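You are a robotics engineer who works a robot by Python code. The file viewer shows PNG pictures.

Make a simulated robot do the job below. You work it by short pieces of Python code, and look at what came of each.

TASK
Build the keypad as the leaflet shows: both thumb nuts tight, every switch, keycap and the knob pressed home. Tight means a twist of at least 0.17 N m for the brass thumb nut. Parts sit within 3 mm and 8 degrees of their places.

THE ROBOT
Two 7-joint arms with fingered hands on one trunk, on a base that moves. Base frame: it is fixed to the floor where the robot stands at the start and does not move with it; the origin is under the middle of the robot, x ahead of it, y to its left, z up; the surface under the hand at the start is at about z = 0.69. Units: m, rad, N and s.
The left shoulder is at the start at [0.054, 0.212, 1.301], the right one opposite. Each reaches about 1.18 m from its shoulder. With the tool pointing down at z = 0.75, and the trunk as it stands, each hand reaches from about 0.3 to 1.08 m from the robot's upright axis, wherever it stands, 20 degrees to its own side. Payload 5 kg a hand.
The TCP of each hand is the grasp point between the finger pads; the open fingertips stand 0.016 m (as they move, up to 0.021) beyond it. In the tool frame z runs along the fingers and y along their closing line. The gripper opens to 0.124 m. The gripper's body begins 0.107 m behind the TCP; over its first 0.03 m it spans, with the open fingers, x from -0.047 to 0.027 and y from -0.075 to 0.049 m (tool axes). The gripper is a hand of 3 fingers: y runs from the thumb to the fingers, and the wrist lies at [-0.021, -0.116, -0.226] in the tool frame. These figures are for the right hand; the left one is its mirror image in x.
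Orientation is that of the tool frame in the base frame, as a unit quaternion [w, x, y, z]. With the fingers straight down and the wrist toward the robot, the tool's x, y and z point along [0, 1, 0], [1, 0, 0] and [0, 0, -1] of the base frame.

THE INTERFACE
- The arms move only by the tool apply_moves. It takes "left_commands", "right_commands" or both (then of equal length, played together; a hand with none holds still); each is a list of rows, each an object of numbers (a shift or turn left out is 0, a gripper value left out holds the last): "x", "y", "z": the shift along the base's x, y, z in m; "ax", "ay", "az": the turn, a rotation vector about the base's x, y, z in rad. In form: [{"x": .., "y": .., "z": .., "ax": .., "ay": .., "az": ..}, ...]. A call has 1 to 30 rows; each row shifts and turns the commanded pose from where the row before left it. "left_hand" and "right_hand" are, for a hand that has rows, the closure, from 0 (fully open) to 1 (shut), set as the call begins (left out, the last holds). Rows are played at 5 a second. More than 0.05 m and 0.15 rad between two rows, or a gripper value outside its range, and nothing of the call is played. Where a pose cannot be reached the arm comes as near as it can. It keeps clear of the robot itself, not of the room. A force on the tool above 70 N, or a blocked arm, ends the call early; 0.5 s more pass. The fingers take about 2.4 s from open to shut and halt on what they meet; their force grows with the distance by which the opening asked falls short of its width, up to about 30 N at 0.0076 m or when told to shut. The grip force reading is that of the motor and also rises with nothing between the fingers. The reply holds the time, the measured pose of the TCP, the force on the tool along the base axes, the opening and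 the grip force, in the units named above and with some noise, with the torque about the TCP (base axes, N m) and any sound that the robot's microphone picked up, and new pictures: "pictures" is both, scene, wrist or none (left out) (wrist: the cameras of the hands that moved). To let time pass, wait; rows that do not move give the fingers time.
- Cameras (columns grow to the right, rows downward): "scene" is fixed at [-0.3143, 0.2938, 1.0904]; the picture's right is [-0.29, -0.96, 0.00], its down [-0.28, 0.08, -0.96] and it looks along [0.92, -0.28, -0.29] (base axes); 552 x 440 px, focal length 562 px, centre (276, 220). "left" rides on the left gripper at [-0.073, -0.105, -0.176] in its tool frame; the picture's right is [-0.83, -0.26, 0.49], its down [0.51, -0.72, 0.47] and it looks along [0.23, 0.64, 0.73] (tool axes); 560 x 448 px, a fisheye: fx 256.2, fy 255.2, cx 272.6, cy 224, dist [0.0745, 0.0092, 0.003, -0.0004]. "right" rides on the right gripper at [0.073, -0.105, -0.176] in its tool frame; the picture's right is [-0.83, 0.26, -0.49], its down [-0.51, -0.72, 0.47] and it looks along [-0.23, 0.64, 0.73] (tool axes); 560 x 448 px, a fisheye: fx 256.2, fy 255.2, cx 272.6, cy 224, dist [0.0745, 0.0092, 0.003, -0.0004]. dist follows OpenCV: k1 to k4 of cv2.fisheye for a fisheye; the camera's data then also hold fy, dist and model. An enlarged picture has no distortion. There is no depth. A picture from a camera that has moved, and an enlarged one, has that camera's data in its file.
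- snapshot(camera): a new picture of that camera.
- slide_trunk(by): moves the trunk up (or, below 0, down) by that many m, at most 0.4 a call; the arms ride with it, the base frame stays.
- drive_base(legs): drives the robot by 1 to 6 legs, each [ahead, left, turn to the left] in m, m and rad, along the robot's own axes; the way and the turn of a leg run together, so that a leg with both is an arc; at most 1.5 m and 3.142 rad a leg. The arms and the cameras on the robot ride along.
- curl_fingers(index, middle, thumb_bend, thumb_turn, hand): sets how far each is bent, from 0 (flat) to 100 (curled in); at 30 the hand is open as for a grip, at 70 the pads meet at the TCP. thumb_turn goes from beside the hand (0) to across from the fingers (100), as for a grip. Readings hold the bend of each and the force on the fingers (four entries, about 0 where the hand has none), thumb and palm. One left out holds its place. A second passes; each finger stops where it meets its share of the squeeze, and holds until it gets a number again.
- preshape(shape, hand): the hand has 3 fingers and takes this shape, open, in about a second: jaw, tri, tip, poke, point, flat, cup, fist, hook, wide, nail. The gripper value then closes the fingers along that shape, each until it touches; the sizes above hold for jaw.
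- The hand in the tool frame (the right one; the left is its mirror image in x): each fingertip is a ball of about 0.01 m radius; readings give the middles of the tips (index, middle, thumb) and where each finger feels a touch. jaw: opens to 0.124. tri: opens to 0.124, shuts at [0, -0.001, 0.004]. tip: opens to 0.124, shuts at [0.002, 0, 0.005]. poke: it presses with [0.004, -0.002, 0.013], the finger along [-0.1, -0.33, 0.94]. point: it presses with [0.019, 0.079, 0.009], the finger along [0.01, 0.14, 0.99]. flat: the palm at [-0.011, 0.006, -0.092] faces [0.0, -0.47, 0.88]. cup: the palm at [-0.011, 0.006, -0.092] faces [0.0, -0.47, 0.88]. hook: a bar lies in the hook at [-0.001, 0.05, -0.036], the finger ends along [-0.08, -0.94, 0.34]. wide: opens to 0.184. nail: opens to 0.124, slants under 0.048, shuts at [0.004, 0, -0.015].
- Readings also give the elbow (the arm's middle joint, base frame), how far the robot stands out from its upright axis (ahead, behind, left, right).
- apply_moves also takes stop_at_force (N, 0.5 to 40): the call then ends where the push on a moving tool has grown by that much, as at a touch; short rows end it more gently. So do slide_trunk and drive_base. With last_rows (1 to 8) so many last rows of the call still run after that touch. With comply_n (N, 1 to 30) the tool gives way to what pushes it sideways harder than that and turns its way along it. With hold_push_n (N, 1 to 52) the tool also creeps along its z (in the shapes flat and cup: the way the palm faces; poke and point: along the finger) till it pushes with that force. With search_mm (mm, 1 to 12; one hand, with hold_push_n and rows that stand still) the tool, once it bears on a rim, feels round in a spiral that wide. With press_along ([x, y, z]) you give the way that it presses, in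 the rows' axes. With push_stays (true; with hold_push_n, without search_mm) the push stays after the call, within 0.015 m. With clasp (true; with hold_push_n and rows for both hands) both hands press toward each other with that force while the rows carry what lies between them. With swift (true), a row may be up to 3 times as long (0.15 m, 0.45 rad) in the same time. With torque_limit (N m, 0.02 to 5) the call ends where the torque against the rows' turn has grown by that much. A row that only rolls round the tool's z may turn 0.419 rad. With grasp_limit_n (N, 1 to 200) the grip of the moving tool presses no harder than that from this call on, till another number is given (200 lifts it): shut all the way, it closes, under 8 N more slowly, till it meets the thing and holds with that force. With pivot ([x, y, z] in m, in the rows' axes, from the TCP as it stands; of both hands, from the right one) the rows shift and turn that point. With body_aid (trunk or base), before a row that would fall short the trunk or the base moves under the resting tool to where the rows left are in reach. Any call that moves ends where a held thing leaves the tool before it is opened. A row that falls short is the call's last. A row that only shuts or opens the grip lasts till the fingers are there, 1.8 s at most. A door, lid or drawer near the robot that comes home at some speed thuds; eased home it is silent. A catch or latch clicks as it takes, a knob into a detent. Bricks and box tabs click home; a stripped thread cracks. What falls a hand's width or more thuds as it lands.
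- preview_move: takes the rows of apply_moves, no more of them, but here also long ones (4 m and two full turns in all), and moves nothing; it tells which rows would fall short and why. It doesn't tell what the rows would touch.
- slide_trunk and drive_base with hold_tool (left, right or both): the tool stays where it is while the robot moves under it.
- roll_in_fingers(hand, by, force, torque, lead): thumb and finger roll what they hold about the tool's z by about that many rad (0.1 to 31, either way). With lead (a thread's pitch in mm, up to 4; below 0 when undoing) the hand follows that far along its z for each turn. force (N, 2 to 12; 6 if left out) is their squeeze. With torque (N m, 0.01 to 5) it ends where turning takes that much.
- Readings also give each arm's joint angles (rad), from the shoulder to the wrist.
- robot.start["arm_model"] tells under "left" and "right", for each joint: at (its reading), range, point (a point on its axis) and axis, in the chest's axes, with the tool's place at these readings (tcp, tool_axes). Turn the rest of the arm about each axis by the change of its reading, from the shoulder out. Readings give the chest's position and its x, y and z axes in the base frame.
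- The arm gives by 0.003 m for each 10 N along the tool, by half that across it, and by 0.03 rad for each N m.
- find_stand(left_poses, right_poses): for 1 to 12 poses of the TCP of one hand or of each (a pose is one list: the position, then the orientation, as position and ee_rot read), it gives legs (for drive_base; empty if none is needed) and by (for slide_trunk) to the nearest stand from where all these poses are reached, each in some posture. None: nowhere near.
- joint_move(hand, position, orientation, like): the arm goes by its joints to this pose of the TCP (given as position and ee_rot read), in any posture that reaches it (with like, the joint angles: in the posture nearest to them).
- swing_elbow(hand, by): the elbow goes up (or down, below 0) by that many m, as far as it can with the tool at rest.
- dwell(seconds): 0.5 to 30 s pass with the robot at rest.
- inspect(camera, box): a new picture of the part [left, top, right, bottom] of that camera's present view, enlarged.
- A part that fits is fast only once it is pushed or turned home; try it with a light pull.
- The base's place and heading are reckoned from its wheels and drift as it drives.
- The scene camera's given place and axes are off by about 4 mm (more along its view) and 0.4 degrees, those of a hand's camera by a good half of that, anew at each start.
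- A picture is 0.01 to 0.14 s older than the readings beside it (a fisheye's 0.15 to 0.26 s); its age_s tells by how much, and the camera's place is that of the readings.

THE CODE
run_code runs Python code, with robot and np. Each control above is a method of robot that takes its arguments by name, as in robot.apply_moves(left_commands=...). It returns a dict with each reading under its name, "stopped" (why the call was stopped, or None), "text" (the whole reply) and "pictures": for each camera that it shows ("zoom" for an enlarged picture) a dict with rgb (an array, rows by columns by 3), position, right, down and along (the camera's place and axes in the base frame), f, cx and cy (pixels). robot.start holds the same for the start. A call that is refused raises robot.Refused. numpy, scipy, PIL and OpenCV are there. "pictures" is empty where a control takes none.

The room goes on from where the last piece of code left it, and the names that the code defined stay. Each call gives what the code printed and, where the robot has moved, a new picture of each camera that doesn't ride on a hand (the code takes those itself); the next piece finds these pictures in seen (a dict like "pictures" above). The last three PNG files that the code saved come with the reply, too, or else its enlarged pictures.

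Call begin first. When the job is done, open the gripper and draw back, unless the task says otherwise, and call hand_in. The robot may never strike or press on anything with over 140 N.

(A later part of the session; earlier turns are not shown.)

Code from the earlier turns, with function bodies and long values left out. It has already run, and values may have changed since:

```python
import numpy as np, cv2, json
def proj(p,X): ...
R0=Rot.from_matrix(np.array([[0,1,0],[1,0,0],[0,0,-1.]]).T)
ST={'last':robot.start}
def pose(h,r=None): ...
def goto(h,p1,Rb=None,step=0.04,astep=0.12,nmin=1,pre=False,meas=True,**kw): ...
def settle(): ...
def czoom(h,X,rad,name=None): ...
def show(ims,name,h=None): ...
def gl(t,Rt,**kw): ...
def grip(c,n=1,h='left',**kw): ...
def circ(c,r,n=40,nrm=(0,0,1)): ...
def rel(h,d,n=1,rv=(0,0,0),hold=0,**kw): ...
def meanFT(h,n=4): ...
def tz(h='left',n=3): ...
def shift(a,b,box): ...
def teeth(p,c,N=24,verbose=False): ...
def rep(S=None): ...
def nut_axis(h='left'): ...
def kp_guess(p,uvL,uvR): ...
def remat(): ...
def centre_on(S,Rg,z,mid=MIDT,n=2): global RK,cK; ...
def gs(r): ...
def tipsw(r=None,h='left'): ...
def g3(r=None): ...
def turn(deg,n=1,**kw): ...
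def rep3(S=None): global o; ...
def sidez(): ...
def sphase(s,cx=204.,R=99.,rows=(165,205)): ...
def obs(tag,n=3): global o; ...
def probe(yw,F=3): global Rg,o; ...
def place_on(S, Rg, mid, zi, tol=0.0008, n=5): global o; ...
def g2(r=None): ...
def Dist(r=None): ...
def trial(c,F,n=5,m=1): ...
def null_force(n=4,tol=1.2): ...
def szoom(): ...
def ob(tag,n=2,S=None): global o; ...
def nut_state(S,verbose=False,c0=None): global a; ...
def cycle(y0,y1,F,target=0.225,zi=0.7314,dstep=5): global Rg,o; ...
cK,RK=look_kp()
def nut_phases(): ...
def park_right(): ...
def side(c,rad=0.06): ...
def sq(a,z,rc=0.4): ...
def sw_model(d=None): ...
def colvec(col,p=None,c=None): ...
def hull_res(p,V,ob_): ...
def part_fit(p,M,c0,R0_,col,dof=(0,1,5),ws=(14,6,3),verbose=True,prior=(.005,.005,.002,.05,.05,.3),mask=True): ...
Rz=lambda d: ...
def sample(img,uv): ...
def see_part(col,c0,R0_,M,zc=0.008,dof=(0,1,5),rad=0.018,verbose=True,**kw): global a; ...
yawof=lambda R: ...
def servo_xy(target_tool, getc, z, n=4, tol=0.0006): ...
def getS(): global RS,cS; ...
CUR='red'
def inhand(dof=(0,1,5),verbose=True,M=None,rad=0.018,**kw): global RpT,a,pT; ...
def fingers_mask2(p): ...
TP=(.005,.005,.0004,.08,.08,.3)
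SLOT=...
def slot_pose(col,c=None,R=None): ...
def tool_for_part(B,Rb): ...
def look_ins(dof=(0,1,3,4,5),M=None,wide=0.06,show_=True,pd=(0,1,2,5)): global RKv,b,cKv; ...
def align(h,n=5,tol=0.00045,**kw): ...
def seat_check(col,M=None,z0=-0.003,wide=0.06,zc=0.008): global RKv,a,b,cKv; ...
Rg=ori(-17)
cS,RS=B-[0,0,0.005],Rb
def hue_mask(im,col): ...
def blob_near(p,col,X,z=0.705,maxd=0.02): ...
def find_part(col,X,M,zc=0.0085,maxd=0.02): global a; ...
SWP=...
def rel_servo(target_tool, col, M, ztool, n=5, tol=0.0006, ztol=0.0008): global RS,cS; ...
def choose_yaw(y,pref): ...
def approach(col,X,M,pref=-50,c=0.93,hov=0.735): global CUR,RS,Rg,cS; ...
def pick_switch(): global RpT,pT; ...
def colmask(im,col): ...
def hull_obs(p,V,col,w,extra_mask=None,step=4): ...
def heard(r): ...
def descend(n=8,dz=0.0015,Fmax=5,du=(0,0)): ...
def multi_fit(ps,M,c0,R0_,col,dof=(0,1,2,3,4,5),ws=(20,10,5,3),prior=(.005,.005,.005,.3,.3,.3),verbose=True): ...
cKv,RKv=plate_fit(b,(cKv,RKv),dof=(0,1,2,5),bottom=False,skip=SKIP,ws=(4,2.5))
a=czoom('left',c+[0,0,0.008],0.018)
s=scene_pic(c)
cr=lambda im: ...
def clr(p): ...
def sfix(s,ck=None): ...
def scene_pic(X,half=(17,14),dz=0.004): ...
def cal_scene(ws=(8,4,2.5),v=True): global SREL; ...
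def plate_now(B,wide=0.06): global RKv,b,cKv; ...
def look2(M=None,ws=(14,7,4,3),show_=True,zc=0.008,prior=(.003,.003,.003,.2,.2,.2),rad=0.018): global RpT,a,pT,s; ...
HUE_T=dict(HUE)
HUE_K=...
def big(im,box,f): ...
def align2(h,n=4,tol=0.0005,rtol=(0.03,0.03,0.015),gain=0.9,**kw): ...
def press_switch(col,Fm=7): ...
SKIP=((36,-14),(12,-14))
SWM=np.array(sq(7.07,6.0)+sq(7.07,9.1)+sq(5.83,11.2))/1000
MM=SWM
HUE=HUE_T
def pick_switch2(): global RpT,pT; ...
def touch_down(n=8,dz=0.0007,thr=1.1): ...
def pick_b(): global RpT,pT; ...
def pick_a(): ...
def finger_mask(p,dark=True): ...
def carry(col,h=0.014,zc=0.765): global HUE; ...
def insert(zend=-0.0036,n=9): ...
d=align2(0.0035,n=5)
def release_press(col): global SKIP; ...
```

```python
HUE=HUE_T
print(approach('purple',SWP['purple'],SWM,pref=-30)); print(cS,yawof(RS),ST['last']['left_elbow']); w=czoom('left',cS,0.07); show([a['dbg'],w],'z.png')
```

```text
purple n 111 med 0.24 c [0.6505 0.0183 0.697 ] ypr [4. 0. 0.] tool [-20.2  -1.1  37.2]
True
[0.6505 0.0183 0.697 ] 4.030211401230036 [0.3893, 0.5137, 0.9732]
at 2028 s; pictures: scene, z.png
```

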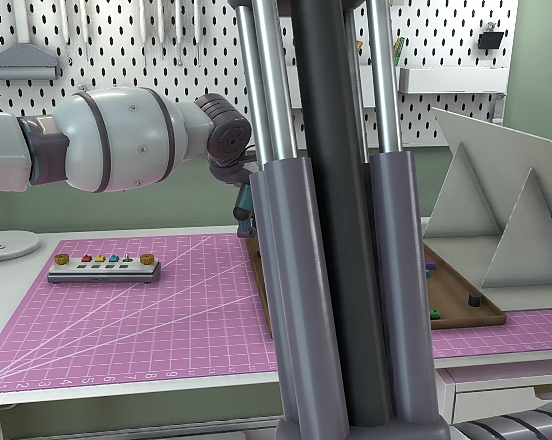

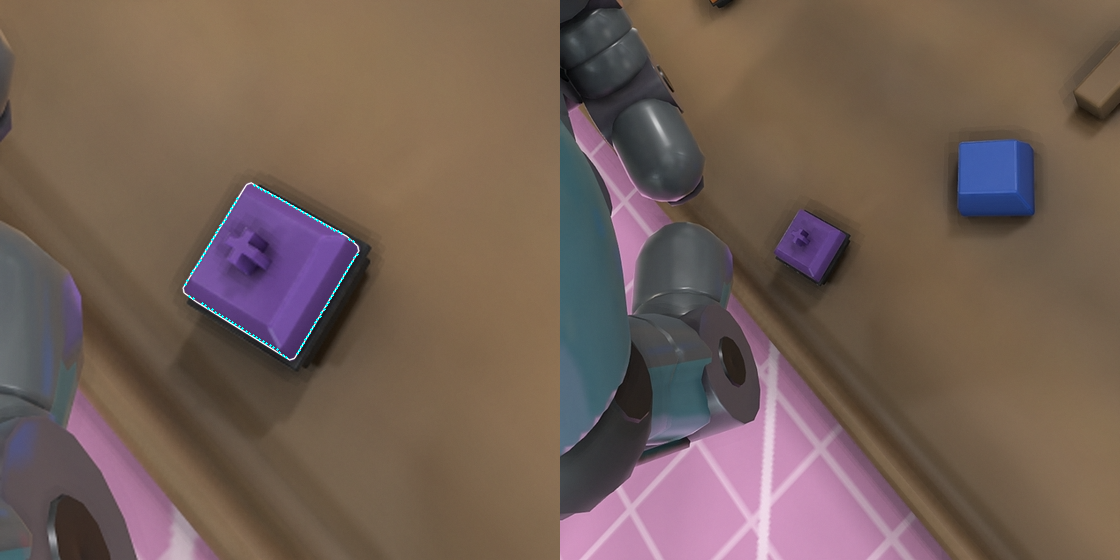

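```python
pick_a(); pick_b()
```

```text
e [ 0.1 -0.9  2.1] n 65 med 0.24 yaw 4.4 [-0.22, -0.38, -0.04]
  e [-0.3  0.4 -0.4] n 69 med 0.23 yaw 4.4 [0.24, -0.04, -0.2]
D 25.6 x [-6.3, -3.1] z [722.3, 724.5] ff 0.0 0.0 gf 0.1 F [-0.4, -0.2, 0.3] [-0.18, 0.06, 0.07] Tz 0.02
  e [-0.3  0.1  3.7] n 62 med 0.24 yaw 4.2 [-0.34, 0.43, -0.14]
  e [-0.1  0.4  0.2] n 57 med 0.03 yaw 4.3 [0.15, 0.21, -0.49]
   z 0.7056 [-0.46, -0.13, -0.12] None
   z 0.7047 [0.38, -0.26, 0.29] None
   z 0.7027 [-0.08, 0.35, 0.52] [None, None, [-0.001, -0.005, -0.0045]]
   z 0.7027 [-0.14, -0.08, 1.0] [None, None, [-0.0016, -0.0042, -0.0063]]
   z 0.7015 [0.24, 0.12, 1.35] [None, None, [-0.0031, -0.0049, -0.0051]]
purple n 52 med 0.04 c [0.6487 0.0164 0.697 ] ypr [4.4 0.  0. ] tool [-6.6 -2.   4.5]
D 18.9 x [-5.8, -2.5] z [716.7, 719.2] ff 2.1 1.6 gf 2.9 F [-0.1, 0.6, 0.8] [-0.17, 0.17, 1.91] Tz -0.01 [[-0.0076, 0.002, -0.007], None, [-0.0071, -0.003, -0.0083]]
D 18.9 x [-5.8, -2.5] z [722.8, 725.3] ff 1.0 1.0 gf 3.1 F [-0.1, 0.0, -0.3] None Tz 0.0 [[-0.0053, 0.0009, -0.0092], None, [-0.005, -0.0016, -0.0093]]
purple n 52 med 0.21 c [0.6505 0.017  0.7025] ypr [-4.9  0.2 -0. ] tool [-6.6 -1.7  5.5]
purple n 50 med 0.01 c [0.6503 0.017  0.7025] ypr [-4.4  1.4 -0. ] tool [-6.6 -1.9  5.5]
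purple n 50 med 0.04 c [0.6497 0.0158 0.709 ] ypr [-4.4  1.3 -0.4] tool [-6.6 -1.9  5.5]
moved in hand [-0.05 -0.03  0.  ] D 18.9
at 2043 s; pictures: scene, z.png
```

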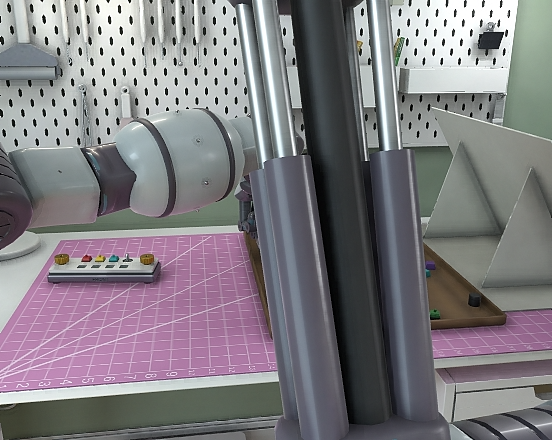

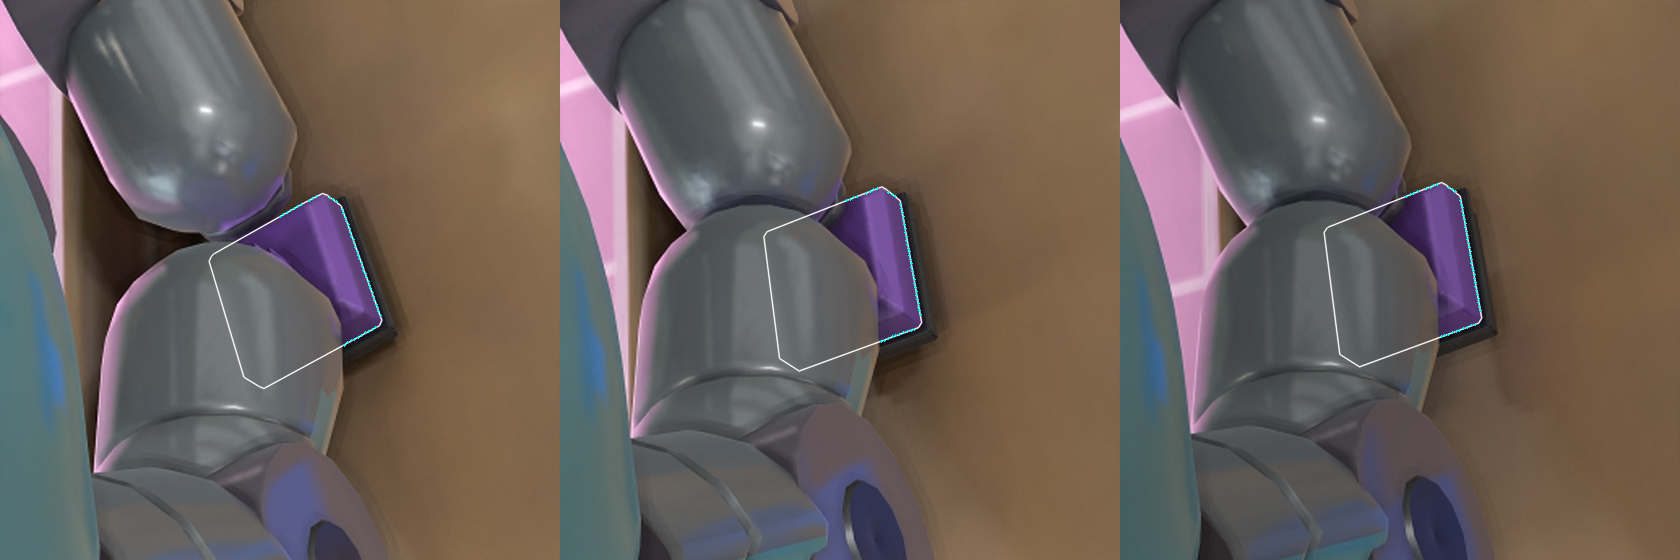

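```python
carry('purple',h=0.012); d=align2(0.0035,n=5)
```

```text
hand ypr [-8.4 -1.3  0.1]
D 18.9 x [-5.8, -2.5] z [781.7, 783.7] ff 0.9 0.9 gf 3.0 F [0.7, -0.1, -0.4] None Tz 0.0 [0.2688, 0.7396, 1.0302]
purple n 45 med 0.03 c [0.6481 0.3411 0.7606] ypr [-15.9   1.8   1.7] tool [-6.4 -2.2  5.5]
purple uvz [ 2.9   1.03 11.83] rot [-2.3 -2.1 -0.6] n 48 40 med 0.10 0.22 pT [-6.6 -1.8  5.7] kp [0.6482 0.3038 0.7181] 73.31 F [-0.44, -0.06, -0.3] D 18.9
purple uvz [ 2.85  1.05 11.83] rot [-2.3 -2.  -0.6] n 50 39 med 0.15 0.21 pT [-6.6 -1.8  5.7] kp [0.6481 0.3038 0.7181] 73.31 F [-0.26, 0.28, -0.25] D 18.9
purple uvz [ 2.83  0.95 11.89] rot [-2.4 -2.4 -0.8] n 49 39 med 0.14 0.20 pT [-6.6 -1.7  5.7] kp [0.6482 0.3037 0.718 ] 73.31 F [0.0, 0.06, 0.46] D 18.9
purple uvz [-1.05 -0.09  3.47] rot [-0.5  1.1 -0. ] n 50 46 med 0.23 0.23 pT [-6.5 -1.7  6.1] kp [0.6484 0.3044 0.7175] 73.27 F [-0.3, 0.19, 0.08] D 18.9
purple uvz [-1.05  0.82  3.46] rot [-0.8  0.3 -0.5] n 50 46 med 0.21 0.21 pT [-6.6 -1.6  6.1] kp [0.6481 0.3038 0.7175] 73.27 F [0.26, 0.22, 0.4] D 18.9
purple uvz [ 0.21 -0.25  3.5 ] rot [-0.5  0.7 -0.2] n 50 45 med 0.20 0.21 pT [-6.5 -1.7  6. ] kp [0.6479 0.3037 0.7177] 73.27 F [0.04, 0.07, -0.1] D 18.9
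at 2055 s; pictures: scene, z.png
```

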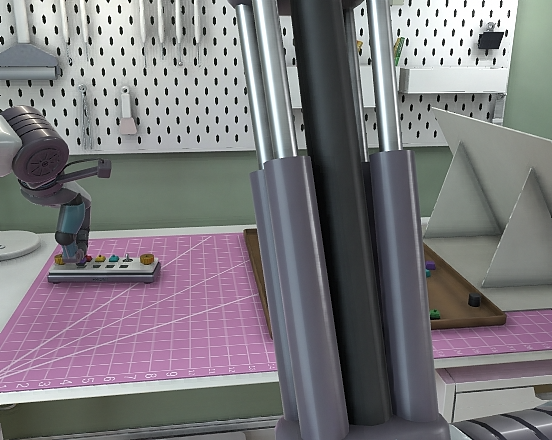

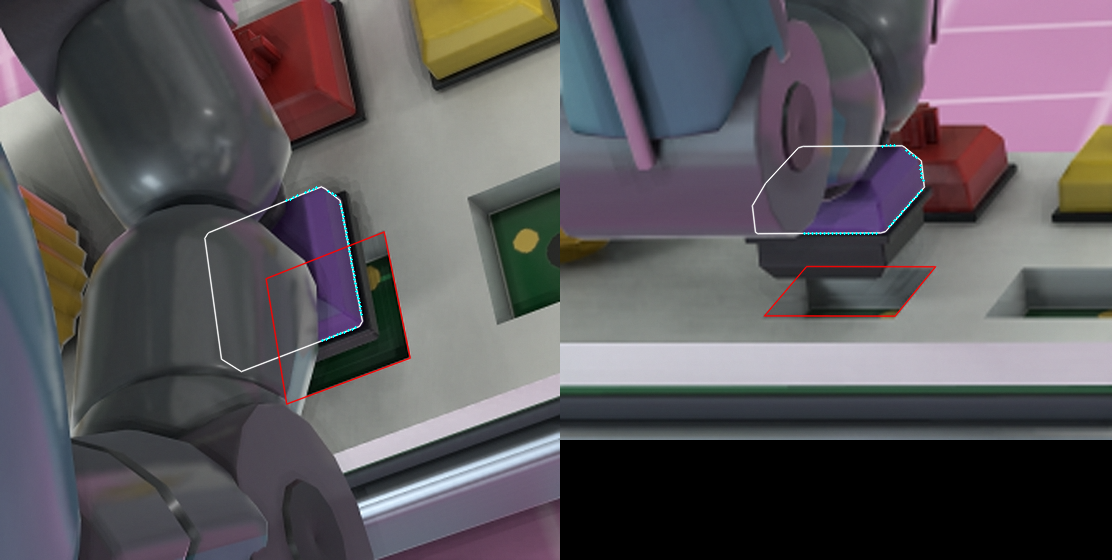

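```python
ok=insert(zend=-0.003); print(ok)
if ok: release_press('purple')
```

```text
purple uvz [ 0.12 -0.03  3.5 ] rot [-0.4  1.   0. ] n 50 45 med 0.23 0.25 pT [-6.5 -1.8  6.1] kp [0.6481 0.3038 0.7175] 73.27 F [0.12, 0.07, 0.2] D 18.9
    [0.7, 0.2, -0.6] 
purple uvz [0.14 0.3  0.93] rot [-0.6  0.8 -0.1] n 50 46 med 0.22 0.23 pT [-6.6 -1.8  6. ] kp [0.6487 0.3042 0.7178] 73.27 F [0.1, -0.29, 0.18] D 18.9
    [0.2, 0.1, 0.1] 
purple uvz [ 0.06  0.32 -0.05] rot [-0.5  1.  -0. ] n 50 45 med 0.20 0.36 pT [-6.5 -1.8  6. ] kp [0.6477 0.3036 0.7176] 73.28 F [0.07, 0.19, 0.01] D 18.9
    [0.2, 0.1, -0.1] 
purple uvz [ 1.06  0.66 -3.28] rot [-2.8 -9.4  0.5] n 0 31 med 9.00 0.05 pT [-6.5 -2.2  8.2] kp [0.6486 0.3034 0.7176] 73.28 F [0.1, 0.17, 0.07] D 17.6
True
D 26.7 x [-5.3, -3.0] z [749.5, 750.3] ff 0.0 0.1 gf 0.0 F [-0.5, -1.1, 0.5] None Tz 0.02
settled z -5.16 [-0.3  0.   0. ] 86
off [1.  0.3]
z 0.7238 D 18.3 F [0.28, -0.19, -0.16] ff 0.1 0.0 
z 0.7238 D 18.3 F [-0.18, -0.25, 0.34] ff 0.1 0.1 
z 0.7245 D 18.3 F [-0.5, 0.39, -0.17] ff 0.0 0.0 
z 0.7212 D 18.3 F [-0.1, -0.45, 0.59] ff 0.1 0.1 
  ! heard: snap
z 0.7209 D 17.7 F [2.21, -0.72, 3.11] ff 5.2 0.0 heard: snap
z 0.7209 D 17.7 F [2.48, -0.87, 3.95] ff 5.2 0.0 
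snap True
purple z only -4.79 (med 0.24) free: [-0.13  0.28 -4.32] [0.1 0.1 0.1] n 114 med 0.02
at 2070 s; pictures: scene, z.png
```

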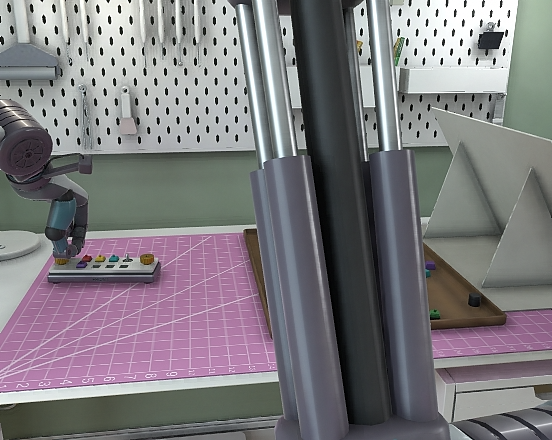

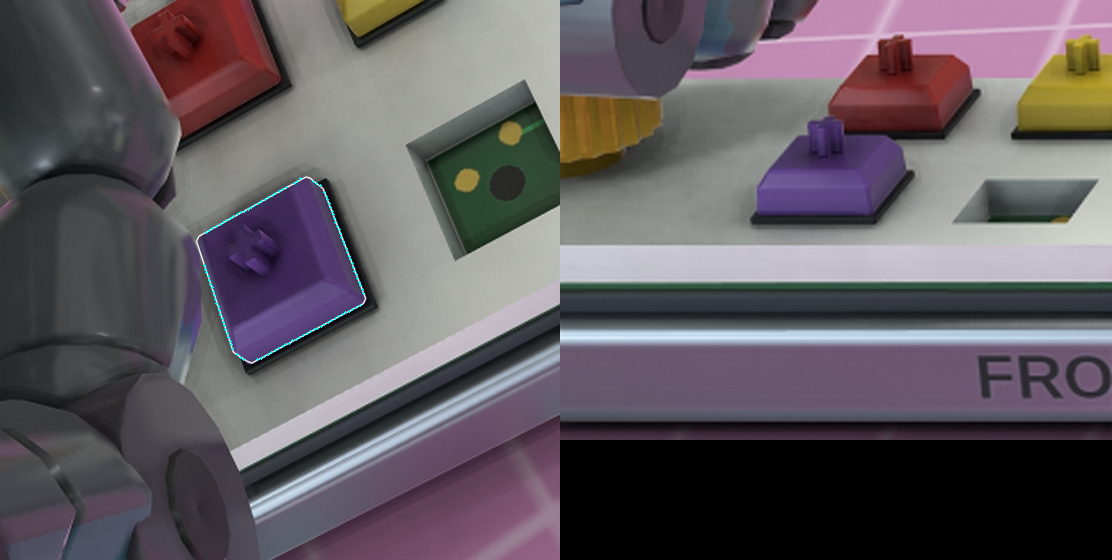

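```python
HUE=HUE_T
print(approach('orange',SWP['orange'],SWM,pref=-35)); print(cS,yawof(RS),ST['last']['left_elbow']); w=czoom('left',cS,0.07); show([a['dbg'],w],'z.png')
```

```text
orange n 107 med 0.01 c [ 0.7373 -0.0403  0.697 ] ypr [64.2  0.   0. ] tool [-19.    7.4  38. ]
True
[ 0.7373 -0.0403  0.697 ] -25.77184034813729 [0.4278, 0.4414, 1.0071]
at 2077 s; pictures: scene, z.png
```

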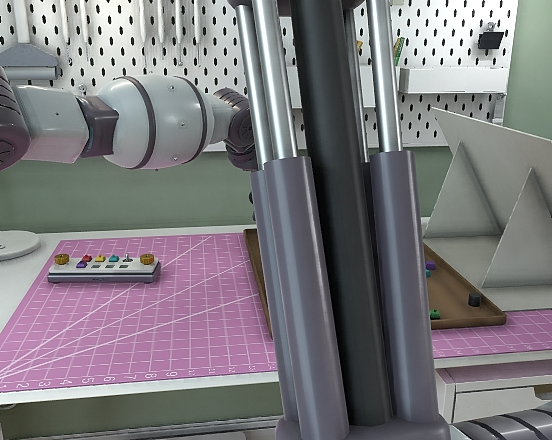

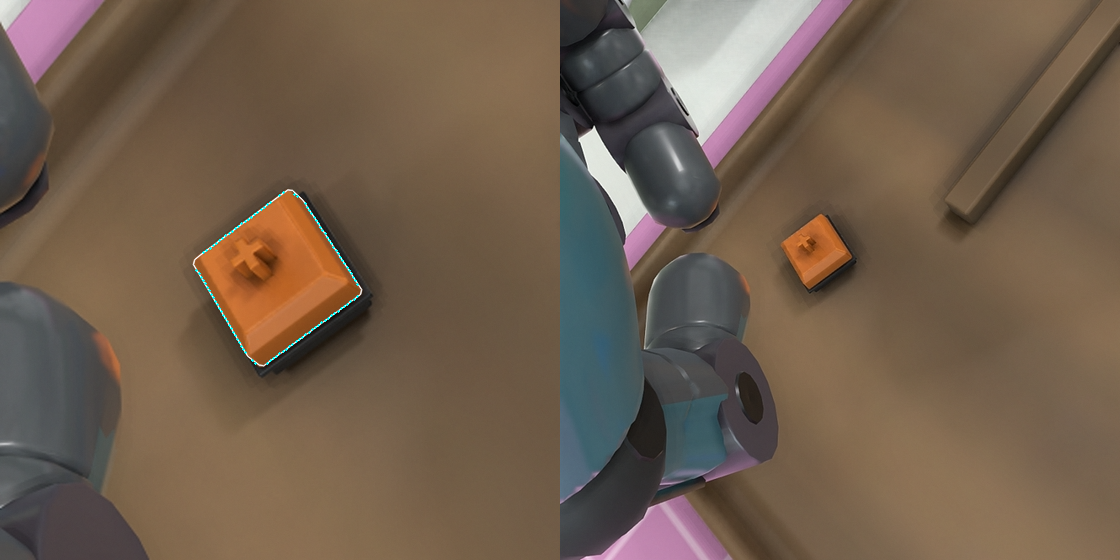

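```python
pick_a(); pick_b()
```

```text
e [0.9 0.3 0.9] n 63 med 0.01 yaw -25.7 [0.06, -0.31, -0.27]
  e [ 1.  -0.   1.1] n 61 med 0.16 yaw -25.8 [0.03, -0.45, -0.21]
D 24.6 x [-6.6, -2.1] z [723.7, 725.4] ff 0.0 0.0 gf 0.0 F [-0.5, -0.5, -0.6] [-0.02, -0.1, -0.04] Tz 0.01
  e [ 1.  -0.   5.1] n 57 med 0.22 yaw -25.9 [0.3, -0.48, 0.15]
  e [-0.4  0.2 -0.6] n 49 med 0.01 yaw -25.7 [0.16, 0.22, -0.55]
   z 0.7046 [-0.4, 0.17, 0.1] None
   z 0.7040 [0.33, 0.14, 0.95] [[-0.0091, 0.005, -0.0049], None, None]
   z 0.7031 [-0.09, 0.27, 2.15] [[-0.0099, 0.0053, -0.0047], None, [0.0032, -0.0039, -0.0054]]
orange n 47 med 0.14 c [ 0.7385 -0.0402  0.697 ] ypr [-32.6   0.    0. ] tool [-3.8  0.3  5.6]
D 20.0 x [-6.5, -2.9] z [718.1, 720.0] ff 6.8 4.9 gf 4.9 F [0.3, -0.5, 1.9] [-0.18, 0.02, 3.07] Tz 0.0 [[-0.0044, 0.0019, -0.0068], None, [-0.0033, -0.0023, -0.0072]]
D 19.8 x [-5.8, -2.9] z [723.5, 726.0] ff 2.5 2.5 gf 2.5 F [-0.5, -0.6, -0.1] None Tz 0.0 [[-0.0028, 0.0004, -0.0077], None, [-0.0023, -0.0017, -0.0085]]
orange n 40 med 0.02 c [ 0.7363 -0.0388  0.7033] ypr [-32.8  -0.   -0.2] tool [-4.  -1.8  5.5]
orange n 39 med 0.01 c [ 0.736  -0.0386  0.7033] ypr [-32.2   1.7  -0. ] tool [-3.9 -2.2  5.5]
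orange n 39 med 0.01 c [ 0.7379 -0.0362  0.7106] ypr [-32.3   1.6   0.3] tool [-3.9 -2.1  5.5]
moved in hand [ 0.07  0.03 -0.  ] D 19.8
at 2089 s; pictures: scene, z.png
```

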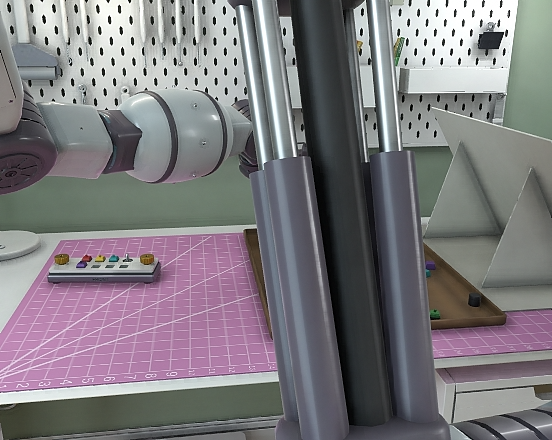

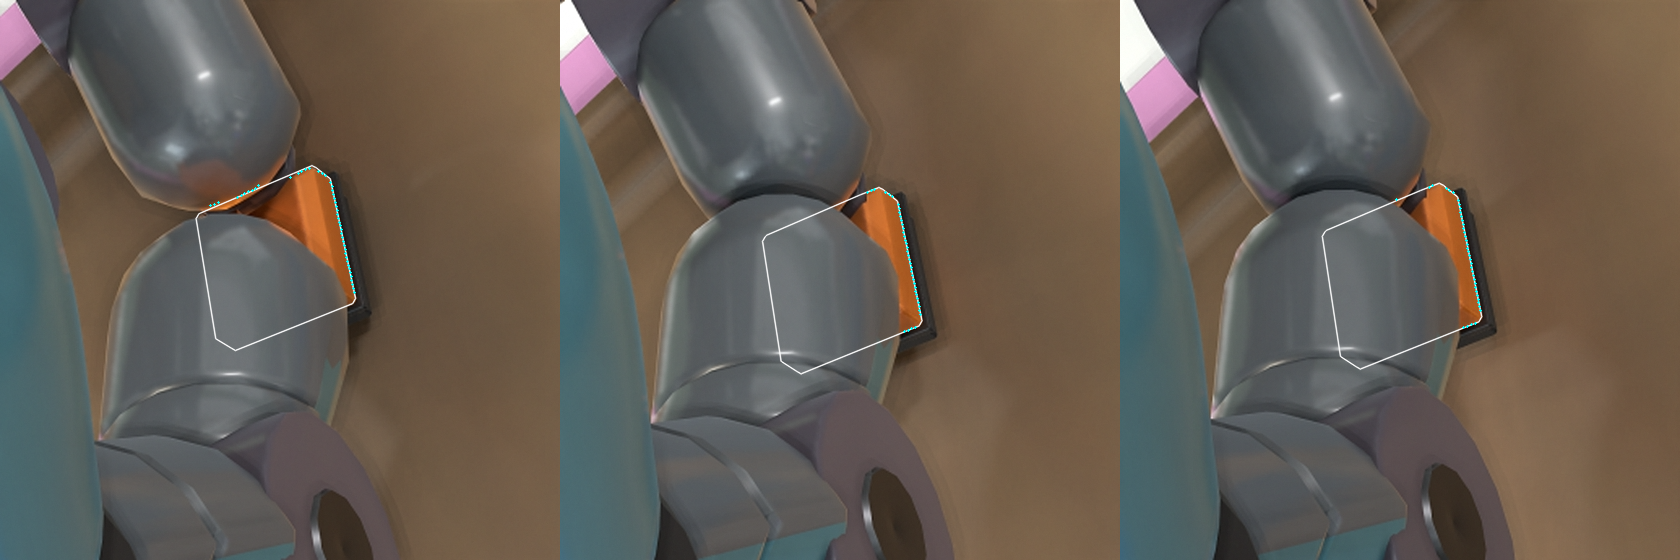

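```python
HUE_K['orange']=(22,13,.35)
carry('orange',h=0.012); d=align2(0.0035,n=5)
```

```text
hand ypr [-10.4  -1.7  -0.7]
D 19.8 x [-5.8, -2.9] z [782.3, 784.2] ff 2.2 2.3 gf 3.1 F [-0.5, -0.4, 0.1] None Tz 0.04 [0.2724, 0.7301, 1.025]
orange n 41 med 0.01 c [0.6391 0.3197 0.7617] ypr [-17.5  -0.2   1.7] tool [-3.6 -2.   5.5]
orange uvz [ 1.01 -1.33 10.27] rot [-1.4 -0.   0.1] n 40 38 med 0.14 0.25 pT [-3.4 -1.3  6.8] kp [0.6475 0.3041 0.7182] 73.22 F [-0.13, 0.05, -0.12] D 19.8
orange uvz [ 0.95 -1.41 10.29] rot [-1.6 -0.3 -0. ] n 41 38 med 0.22 0.26 pT [-3.4 -1.2  6.9] kp [0.6475 0.3041 0.7181] 73.22 F [-0.1, 0.17, 0.01] D 19.8
orange uvz [ 0.95 -1.33 10.25] rot [-1.5  0.1  0.1] n 40 38 med 0.22 0.34 pT [-3.4 -1.2  6.9] kp [0.6475 0.3041 0.7181] 73.22 F [0.07, 0.45, 0.08] D 19.8
orange uvz [-0.33  0.7   3.02] rot [-1.6  0.4  0.3] n 40 36 med 0.23 0.22 pT [-3.4 -1.3  6.9] kp [0.6483 0.3046 0.7173] 73.23 F [0.24, 0.06, 0.03] D 19.8
orange uvz [ 0.73 -0.35  4.11] rot [-1.4  0.2  0.2] n 39 36 med 0.06 0.23 pT [-3.3 -1.2  7. ] kp [0.6476 0.3035 0.7168] 73.23 F [0.08, -0.12, 0.34] D 19.8
orange uvz [-0.28 -0.26  3.05] rot [-1.5  0.3  0.2] n 39 35 med 0.19 0.20 pT [-3.4 -1.3  6.8] kp [0.6482 0.3051 0.7181] 73.22 F [0.08, 0.2, 0.04] D 19.8
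at 2101 s; pictures: scene, z.png
```

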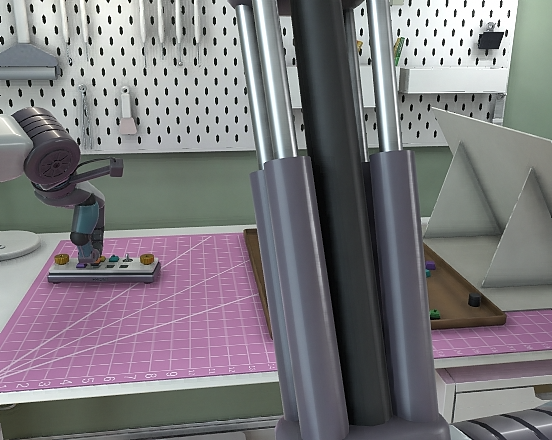

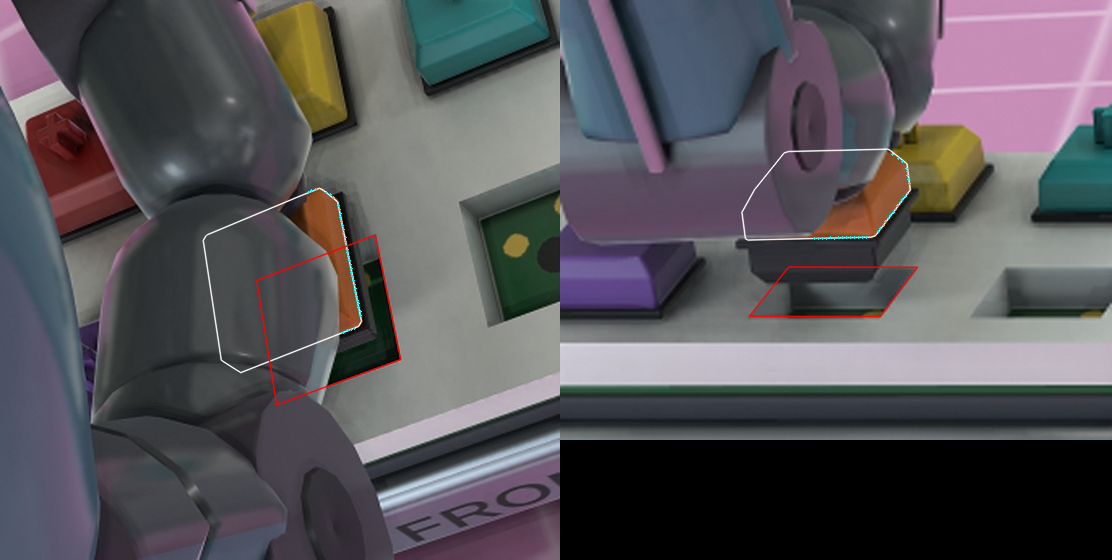

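```python
ok=insert(zend=-0.003); print(ok)
if ok: release_press('orange')
```

```text
orange uvz [-0.36 -0.27  2.95] rot [-2.3  1.   0.5] n 40 35 med 0.23 0.22 pT [-3.4 -1.4  7. ] kp [0.6482 0.3051 0.718 ] 73.23 F [-0.33, 0.09, -0.52] D 19.8
    [0.8, -0.4, 0.0] 
orange uvz [-0.3   0.75  2.05] rot [-1.7  0.5  0.3] n 39 36 med 0.02 0.18 pT [-3.4 -1.3  6.9] kp [0.6473 0.3042 0.7178] 73.22 F [-0.07, -0.1, 0.22] D 19.8
    [1.0, 0.4, -0.2] 
orange uvz [-0.09 -0.48  2.02] rot [-1.  -0.   0.2] n 39 36 med 0.02 0.02 pT [-3.3 -1.1  7. ] kp [0.6478 0.3039 0.7171] 73.23 F [0.09, -0.13, -0.35] D 19.8
    [0.0, -0.6, 0.0] 
orange uvz [-0.32 -0.33  0.97] rot [-1.7  0.3  0.3] n 40 36 med 0.18 0.23 pT [-3.4 -1.3  6.9] kp [0.647  0.3041 0.7176] 73.23 F [0.4, 0.23, -0.12] D 19.8
    [0.0, -0.7, -0.2] 
orange uvz [-0.59 -1.37 -0.31] rot [-1.6  0.1  0.3] n 40 36 med 0.21 0.23 pT [-3.3 -1.2  7. ] kp [0.6484 0.3036 0.7175] 73.21 F [0.06, -0.26, -0.14] D 19.8
    [-0.6, 0.0, -0.3] 
orange uvz [-0.64  0.9  -0.29] rot [-1.5  0.4  0.4] n 39 36 med 0.22 0.24 pT [-3.3 -1.3  6.9] kp [0.6477 0.304  0.7183] 73.22 F [0.17, -0.21, 0.19] D 19.8
    [-1.0, 0.0, -1.1] 
orange uvz [ 0.26 -0.13 -1.23] rot [-2.3  0.5  0.3] n 40 36 med 0.23 0.24 pT [-3.4 -1.3  7. ] kp [0.6475 0.3046 0.7179] 73.23 F [0.06, 0.23, -0.16] D 19.8
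    [0.5, 0.6, -0.1] 
orange uvz [ 0.6  -0.35 -3.24] rot [11.6 -4.4 -0.2] n 51 51 med 0.21 0.27 pT [-3.2 -1.1  8.1] kp [0.6476 0.3037 0.7174] 73.22 F [-0.1, 0.56, 0.54] D 18.9
True
D 25.6 x [-5.9, -3.4] z [747.9, 750.4] ff 0.1 0.0 gf 0.1 F [-0.3, 0.0, -0.3] None Tz 0.02
settled z -5.13 [-0.4  0.   0. ] 84
off [ 0.4 -0.6]
z 0.7231 D 16.4 F [0.28, -0.16, 0.92] ff 0.0 0.0 
z 0.7222 D 15.9 F [0.63, -0.06, 2.43] ff 0.1 0.1 
  ! heard: snap
z 0.7220 D 15.9 F [1.63, 0.35, 4.37] ff 0.0 0.1 heard: snap
z 0.7221 D 15.9 F [1.11, 0.01, 4.35] ff 0.1 0.0 
snap True
orange z only -4.71 (med 0.24) free: [-0.23  0.24 -4.22] [-0.4  0.   0. ] n 121 med 0.04
at 2119 s; pictures: scene, z.png
```

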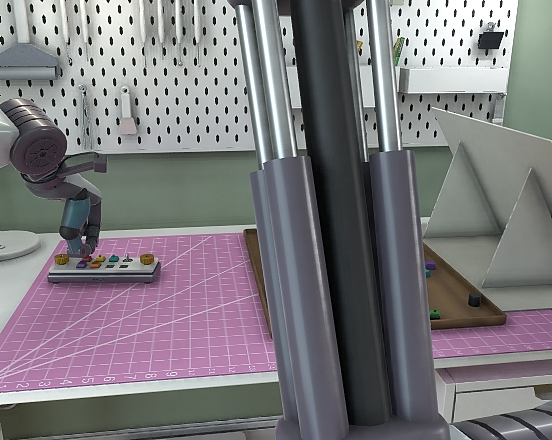

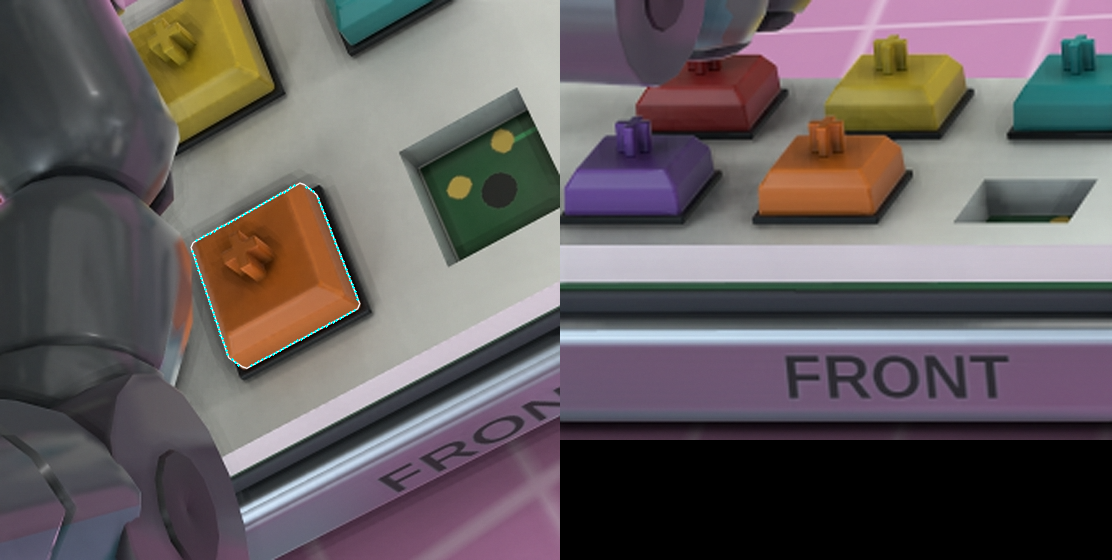

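```python
HUE=HUE_T
print(approach('green',np.array(SWP['green'])-[0.005,0],SWM,pref=-55)); print(cS,yawof(RS),ST['last']['left_elbow']); w=czoom('left',cS,0.07); show([a['dbg'],w],'z.png')
```

```text
green n 112 med 0.29 c [ 0.3322 -0.1555  0.697 ] ypr [58.8  0.   0. ] tool [-16.   -3.5  33.9]
True
[ 0.3322 -0.1555  0.697 ] -31.16062845729483 [0.3247, 0.3972, 0.9068]
at 2127 s; pictures: scene, z.png
```

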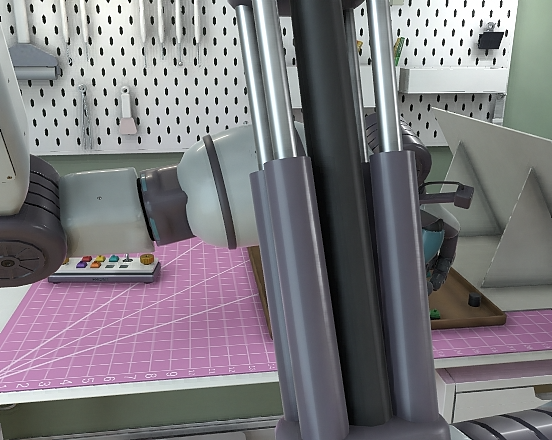

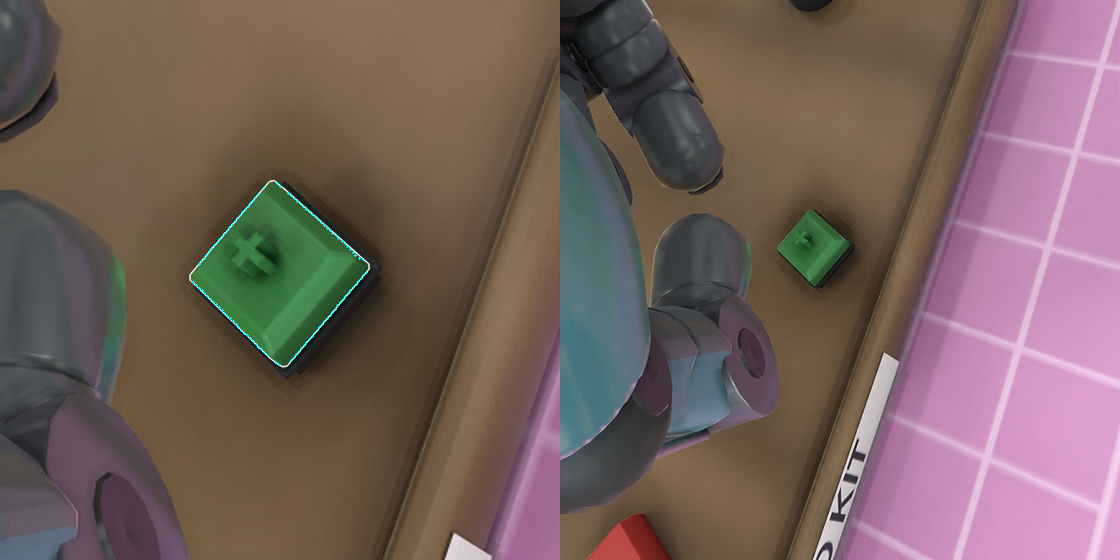

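```python
pick_a(); w=czoom('left',cS+[-0.01,0.01,0],0.05); show([a['dbg'],w],'z.png')
```

```text
e [-0.6  1.   4.9] n 74 med 0.06 yaw -31.3 [-0.11, -0.13, -0.11]
  e [1.  0.2 0.4] n 63 med 0.26 yaw -31.3 [0.19, -0.11, 0.33]
D 25.8 x [-6.4, -3.5] z [723.6, 725.3] ff 0.1 0.0 gf 0.0 F [0.1, 0.1, -0.1] [-0.31, -0.26, 0.18] Tz -0.01
  e [0.9 0.2 4.3] n 57 med 0.24 yaw -31.2 [0.31, 0.18, 0.37]
  e [-0.1 -0.2  0.8] n 59 med 0.24 yaw -31.3 [-0.17, 0.44, 0.12]
at 2133 s; pictures: scene, z.png
```

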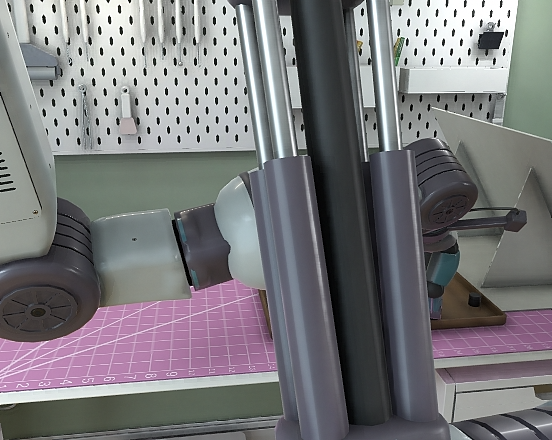

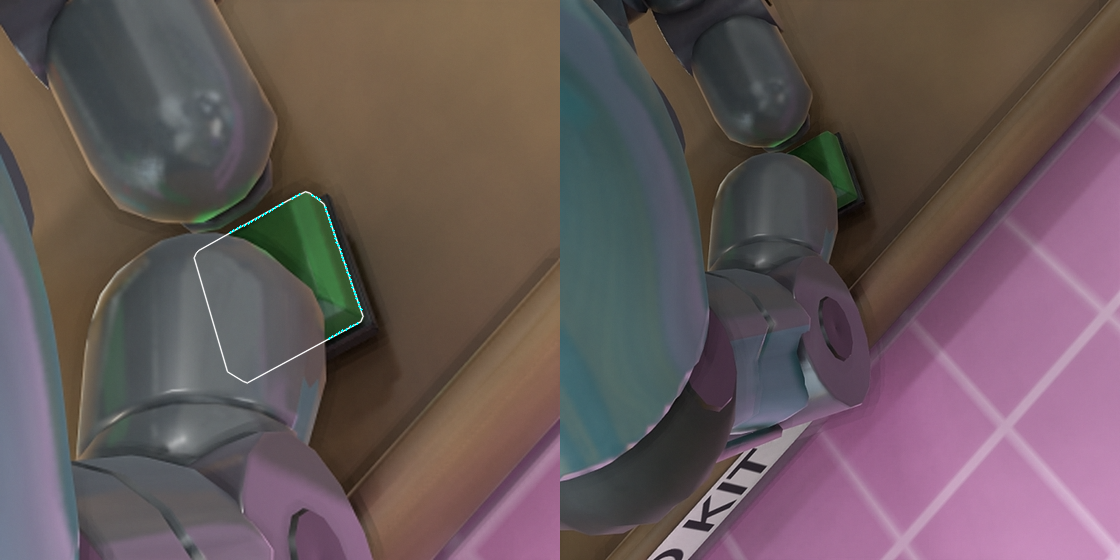

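```python
pick_b()
```

```text
z 0.7039 [-0.27, 0.39, 0.05] None
   z 0.7030 [-0.46, -0.28, 0.14] None
   z 0.7032 [0.19, -0.22, 1.03] [[-0.0014, 0.0058, -0.0047], None, [-0.002, -0.0054, -0.0059]]
   z 0.7033 [-0.29, 0.29, 2.86] [[-0.0039, 0.0048, -0.0061], None, [0.0001, -0.0051, -0.0061]]
green n 35 med 0.07 c [ 0.333  -0.1551  0.697 ] ypr [-33.7   0.    0. ] tool [-6.2 -0.6  4.3]
D 21.2 x [-6.3, -3.1] z [717.8, 719.7] ff 4.0 5.1 gf 4.8 F [-0.3, 1.0, 3.1] [0.2, 0.16, 2.99] Tz -0.02 [[-0.0053, 0.0033, -0.0054], None, [-0.0041, -0.0042, -0.0081]]
D 17.9 x [-5.8, -2.8] z [720.6, 722.4] ff 1.5 1.5 gf 2.8 F [0.6, -0.2, 0.3] None Tz 0.0 [[-0.0061, -0.0002, -0.0103], None, [-0.0042, -0.0016, -0.0108]]
green n 11 med 0.45 c [ 0.3337 -0.1532  0.7   ] ypr [-41.9  -0.3   0.2] tool [-3.4 -1.5  5.5]
few edges 5
green n 5 med 2.00 c [ 0.3337 -0.1532  0.7   ] ypr [-41.9  -0.3   0.2] tool [-3.4 -1.5  5.5]
few edges 5
green n 5 med 2.00 c [ 0.3325 -0.1532  0.7085] ypr [-41.9  -0.3   0.2] tool [-3.4 -1.5  5.5]
moved in hand [0. 0. 0.] D 17.9
at 2140 s; pictures: scene, z.png
```

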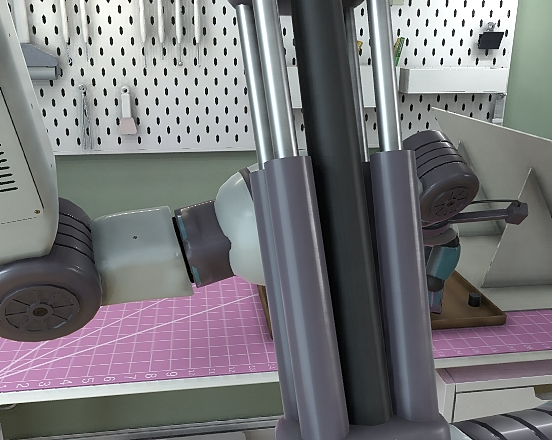

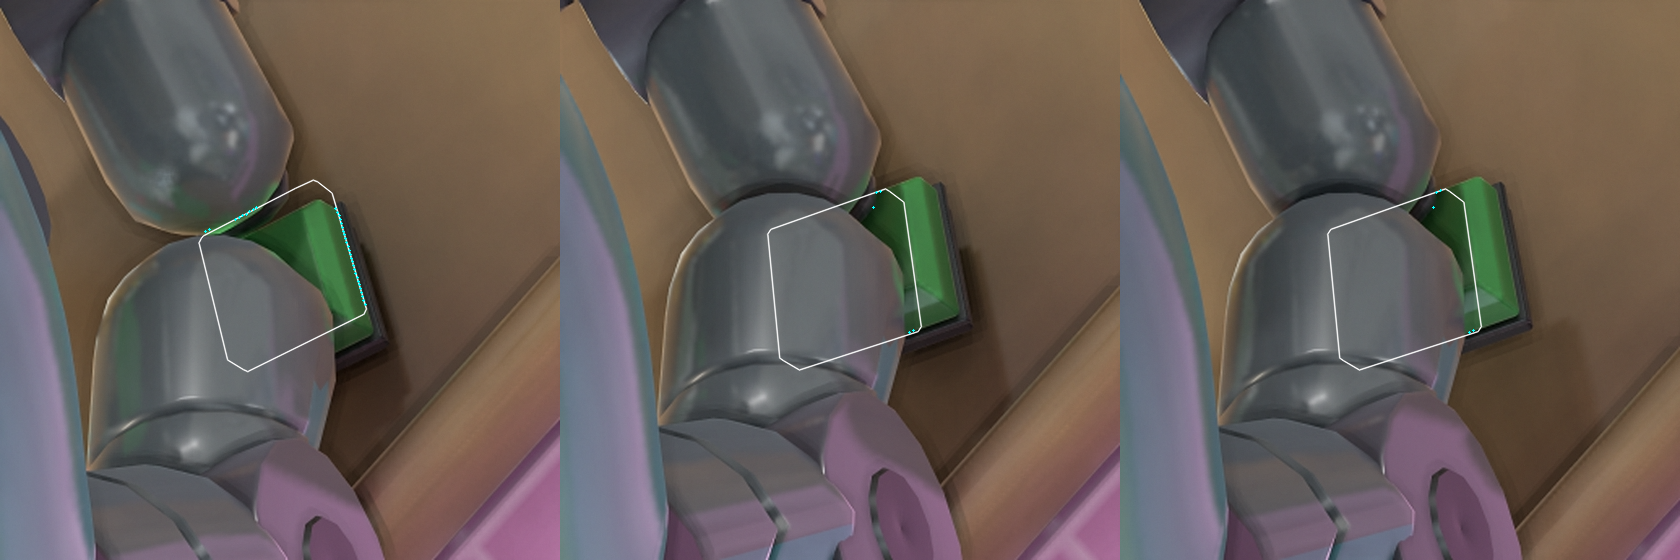

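```python
pT=np.array([-0.007,-0.002,0.0055]); RpT=Rg.inv()*Rz(-8)*RS; inhand(ws=(22,12,6,3)); inhand(dof=(0,1,3,4,5),prior=TP); i0=a['dbg']
rel('left',[0,0,-0.0085],4,hold=1); touch_down(6,thr=0.9)
grip(0.955,3,grasp_limit_n=5); rel('left',[0,0,0.006],3,hold=1); grip(0.93,1); settle()
pos,Rt=pose('left'); cS=pos+Rt.apply(pT); cS[2]=0.697; RS=Rz(yawof(Rt*RpT)); cS,RS=see_part(CUR,cS,RS,SWM,ws=(22,12,6,3)); show([i0,a['dbg']],'z.png')
```

```text
green n 57 med 0.21 c [ 0.3299 -0.1562  0.7085] ypr [-39.9  -0.3   0.2] tool [-7.3 -2.1  5.5]
green n 53 med 0.07 c [ 0.3296 -0.1556  0.7085] ypr [-38.3   3.6   2.1] tool [-6.9 -2.8  5.5]
   z 0.7062 [-0.65, 0.37, 0.06] [[-0.0055, 0.001, -0.0084], None, [-0.0054, -0.002, -0.0086]]
   z 0.7045 [0.46, 0.41, 0.12] [[-0.0052, 0.0018, -0.0088], None, [-0.0051, -0.0026, -0.0091]]
   z 0.7049 [-0.21, 0.26, 0.17] [[-0.0051, 0.001, -0.0087], None, [-0.0051, -0.0019, -0.0094]]
   z 0.7036 [-0.16, -0.02, 0.09] [[-0.0047, 0.0008, -0.0088], None, [-0.0054, -0.0019, -0.0095]]
   z 0.7038 [-0.04, -0.14, 0.41] [[-0.0052, 0.0016, -0.0084], None, [-0.0056, -0.0017, -0.0087]]
   z 0.7033 [0.05, -0.12, 1.69] [[-0.0074, 0.0024, -0.0065], None, [-0.0061, -0.0037, -0.0078]]
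green n 79 med 0.24 c [ 0.3313 -0.1559  0.697 ] ypr [-37.5   0.    0. ] tool [-7.7 -1.6 10.3]
at 2149 s; pictures: scene, z.png
```

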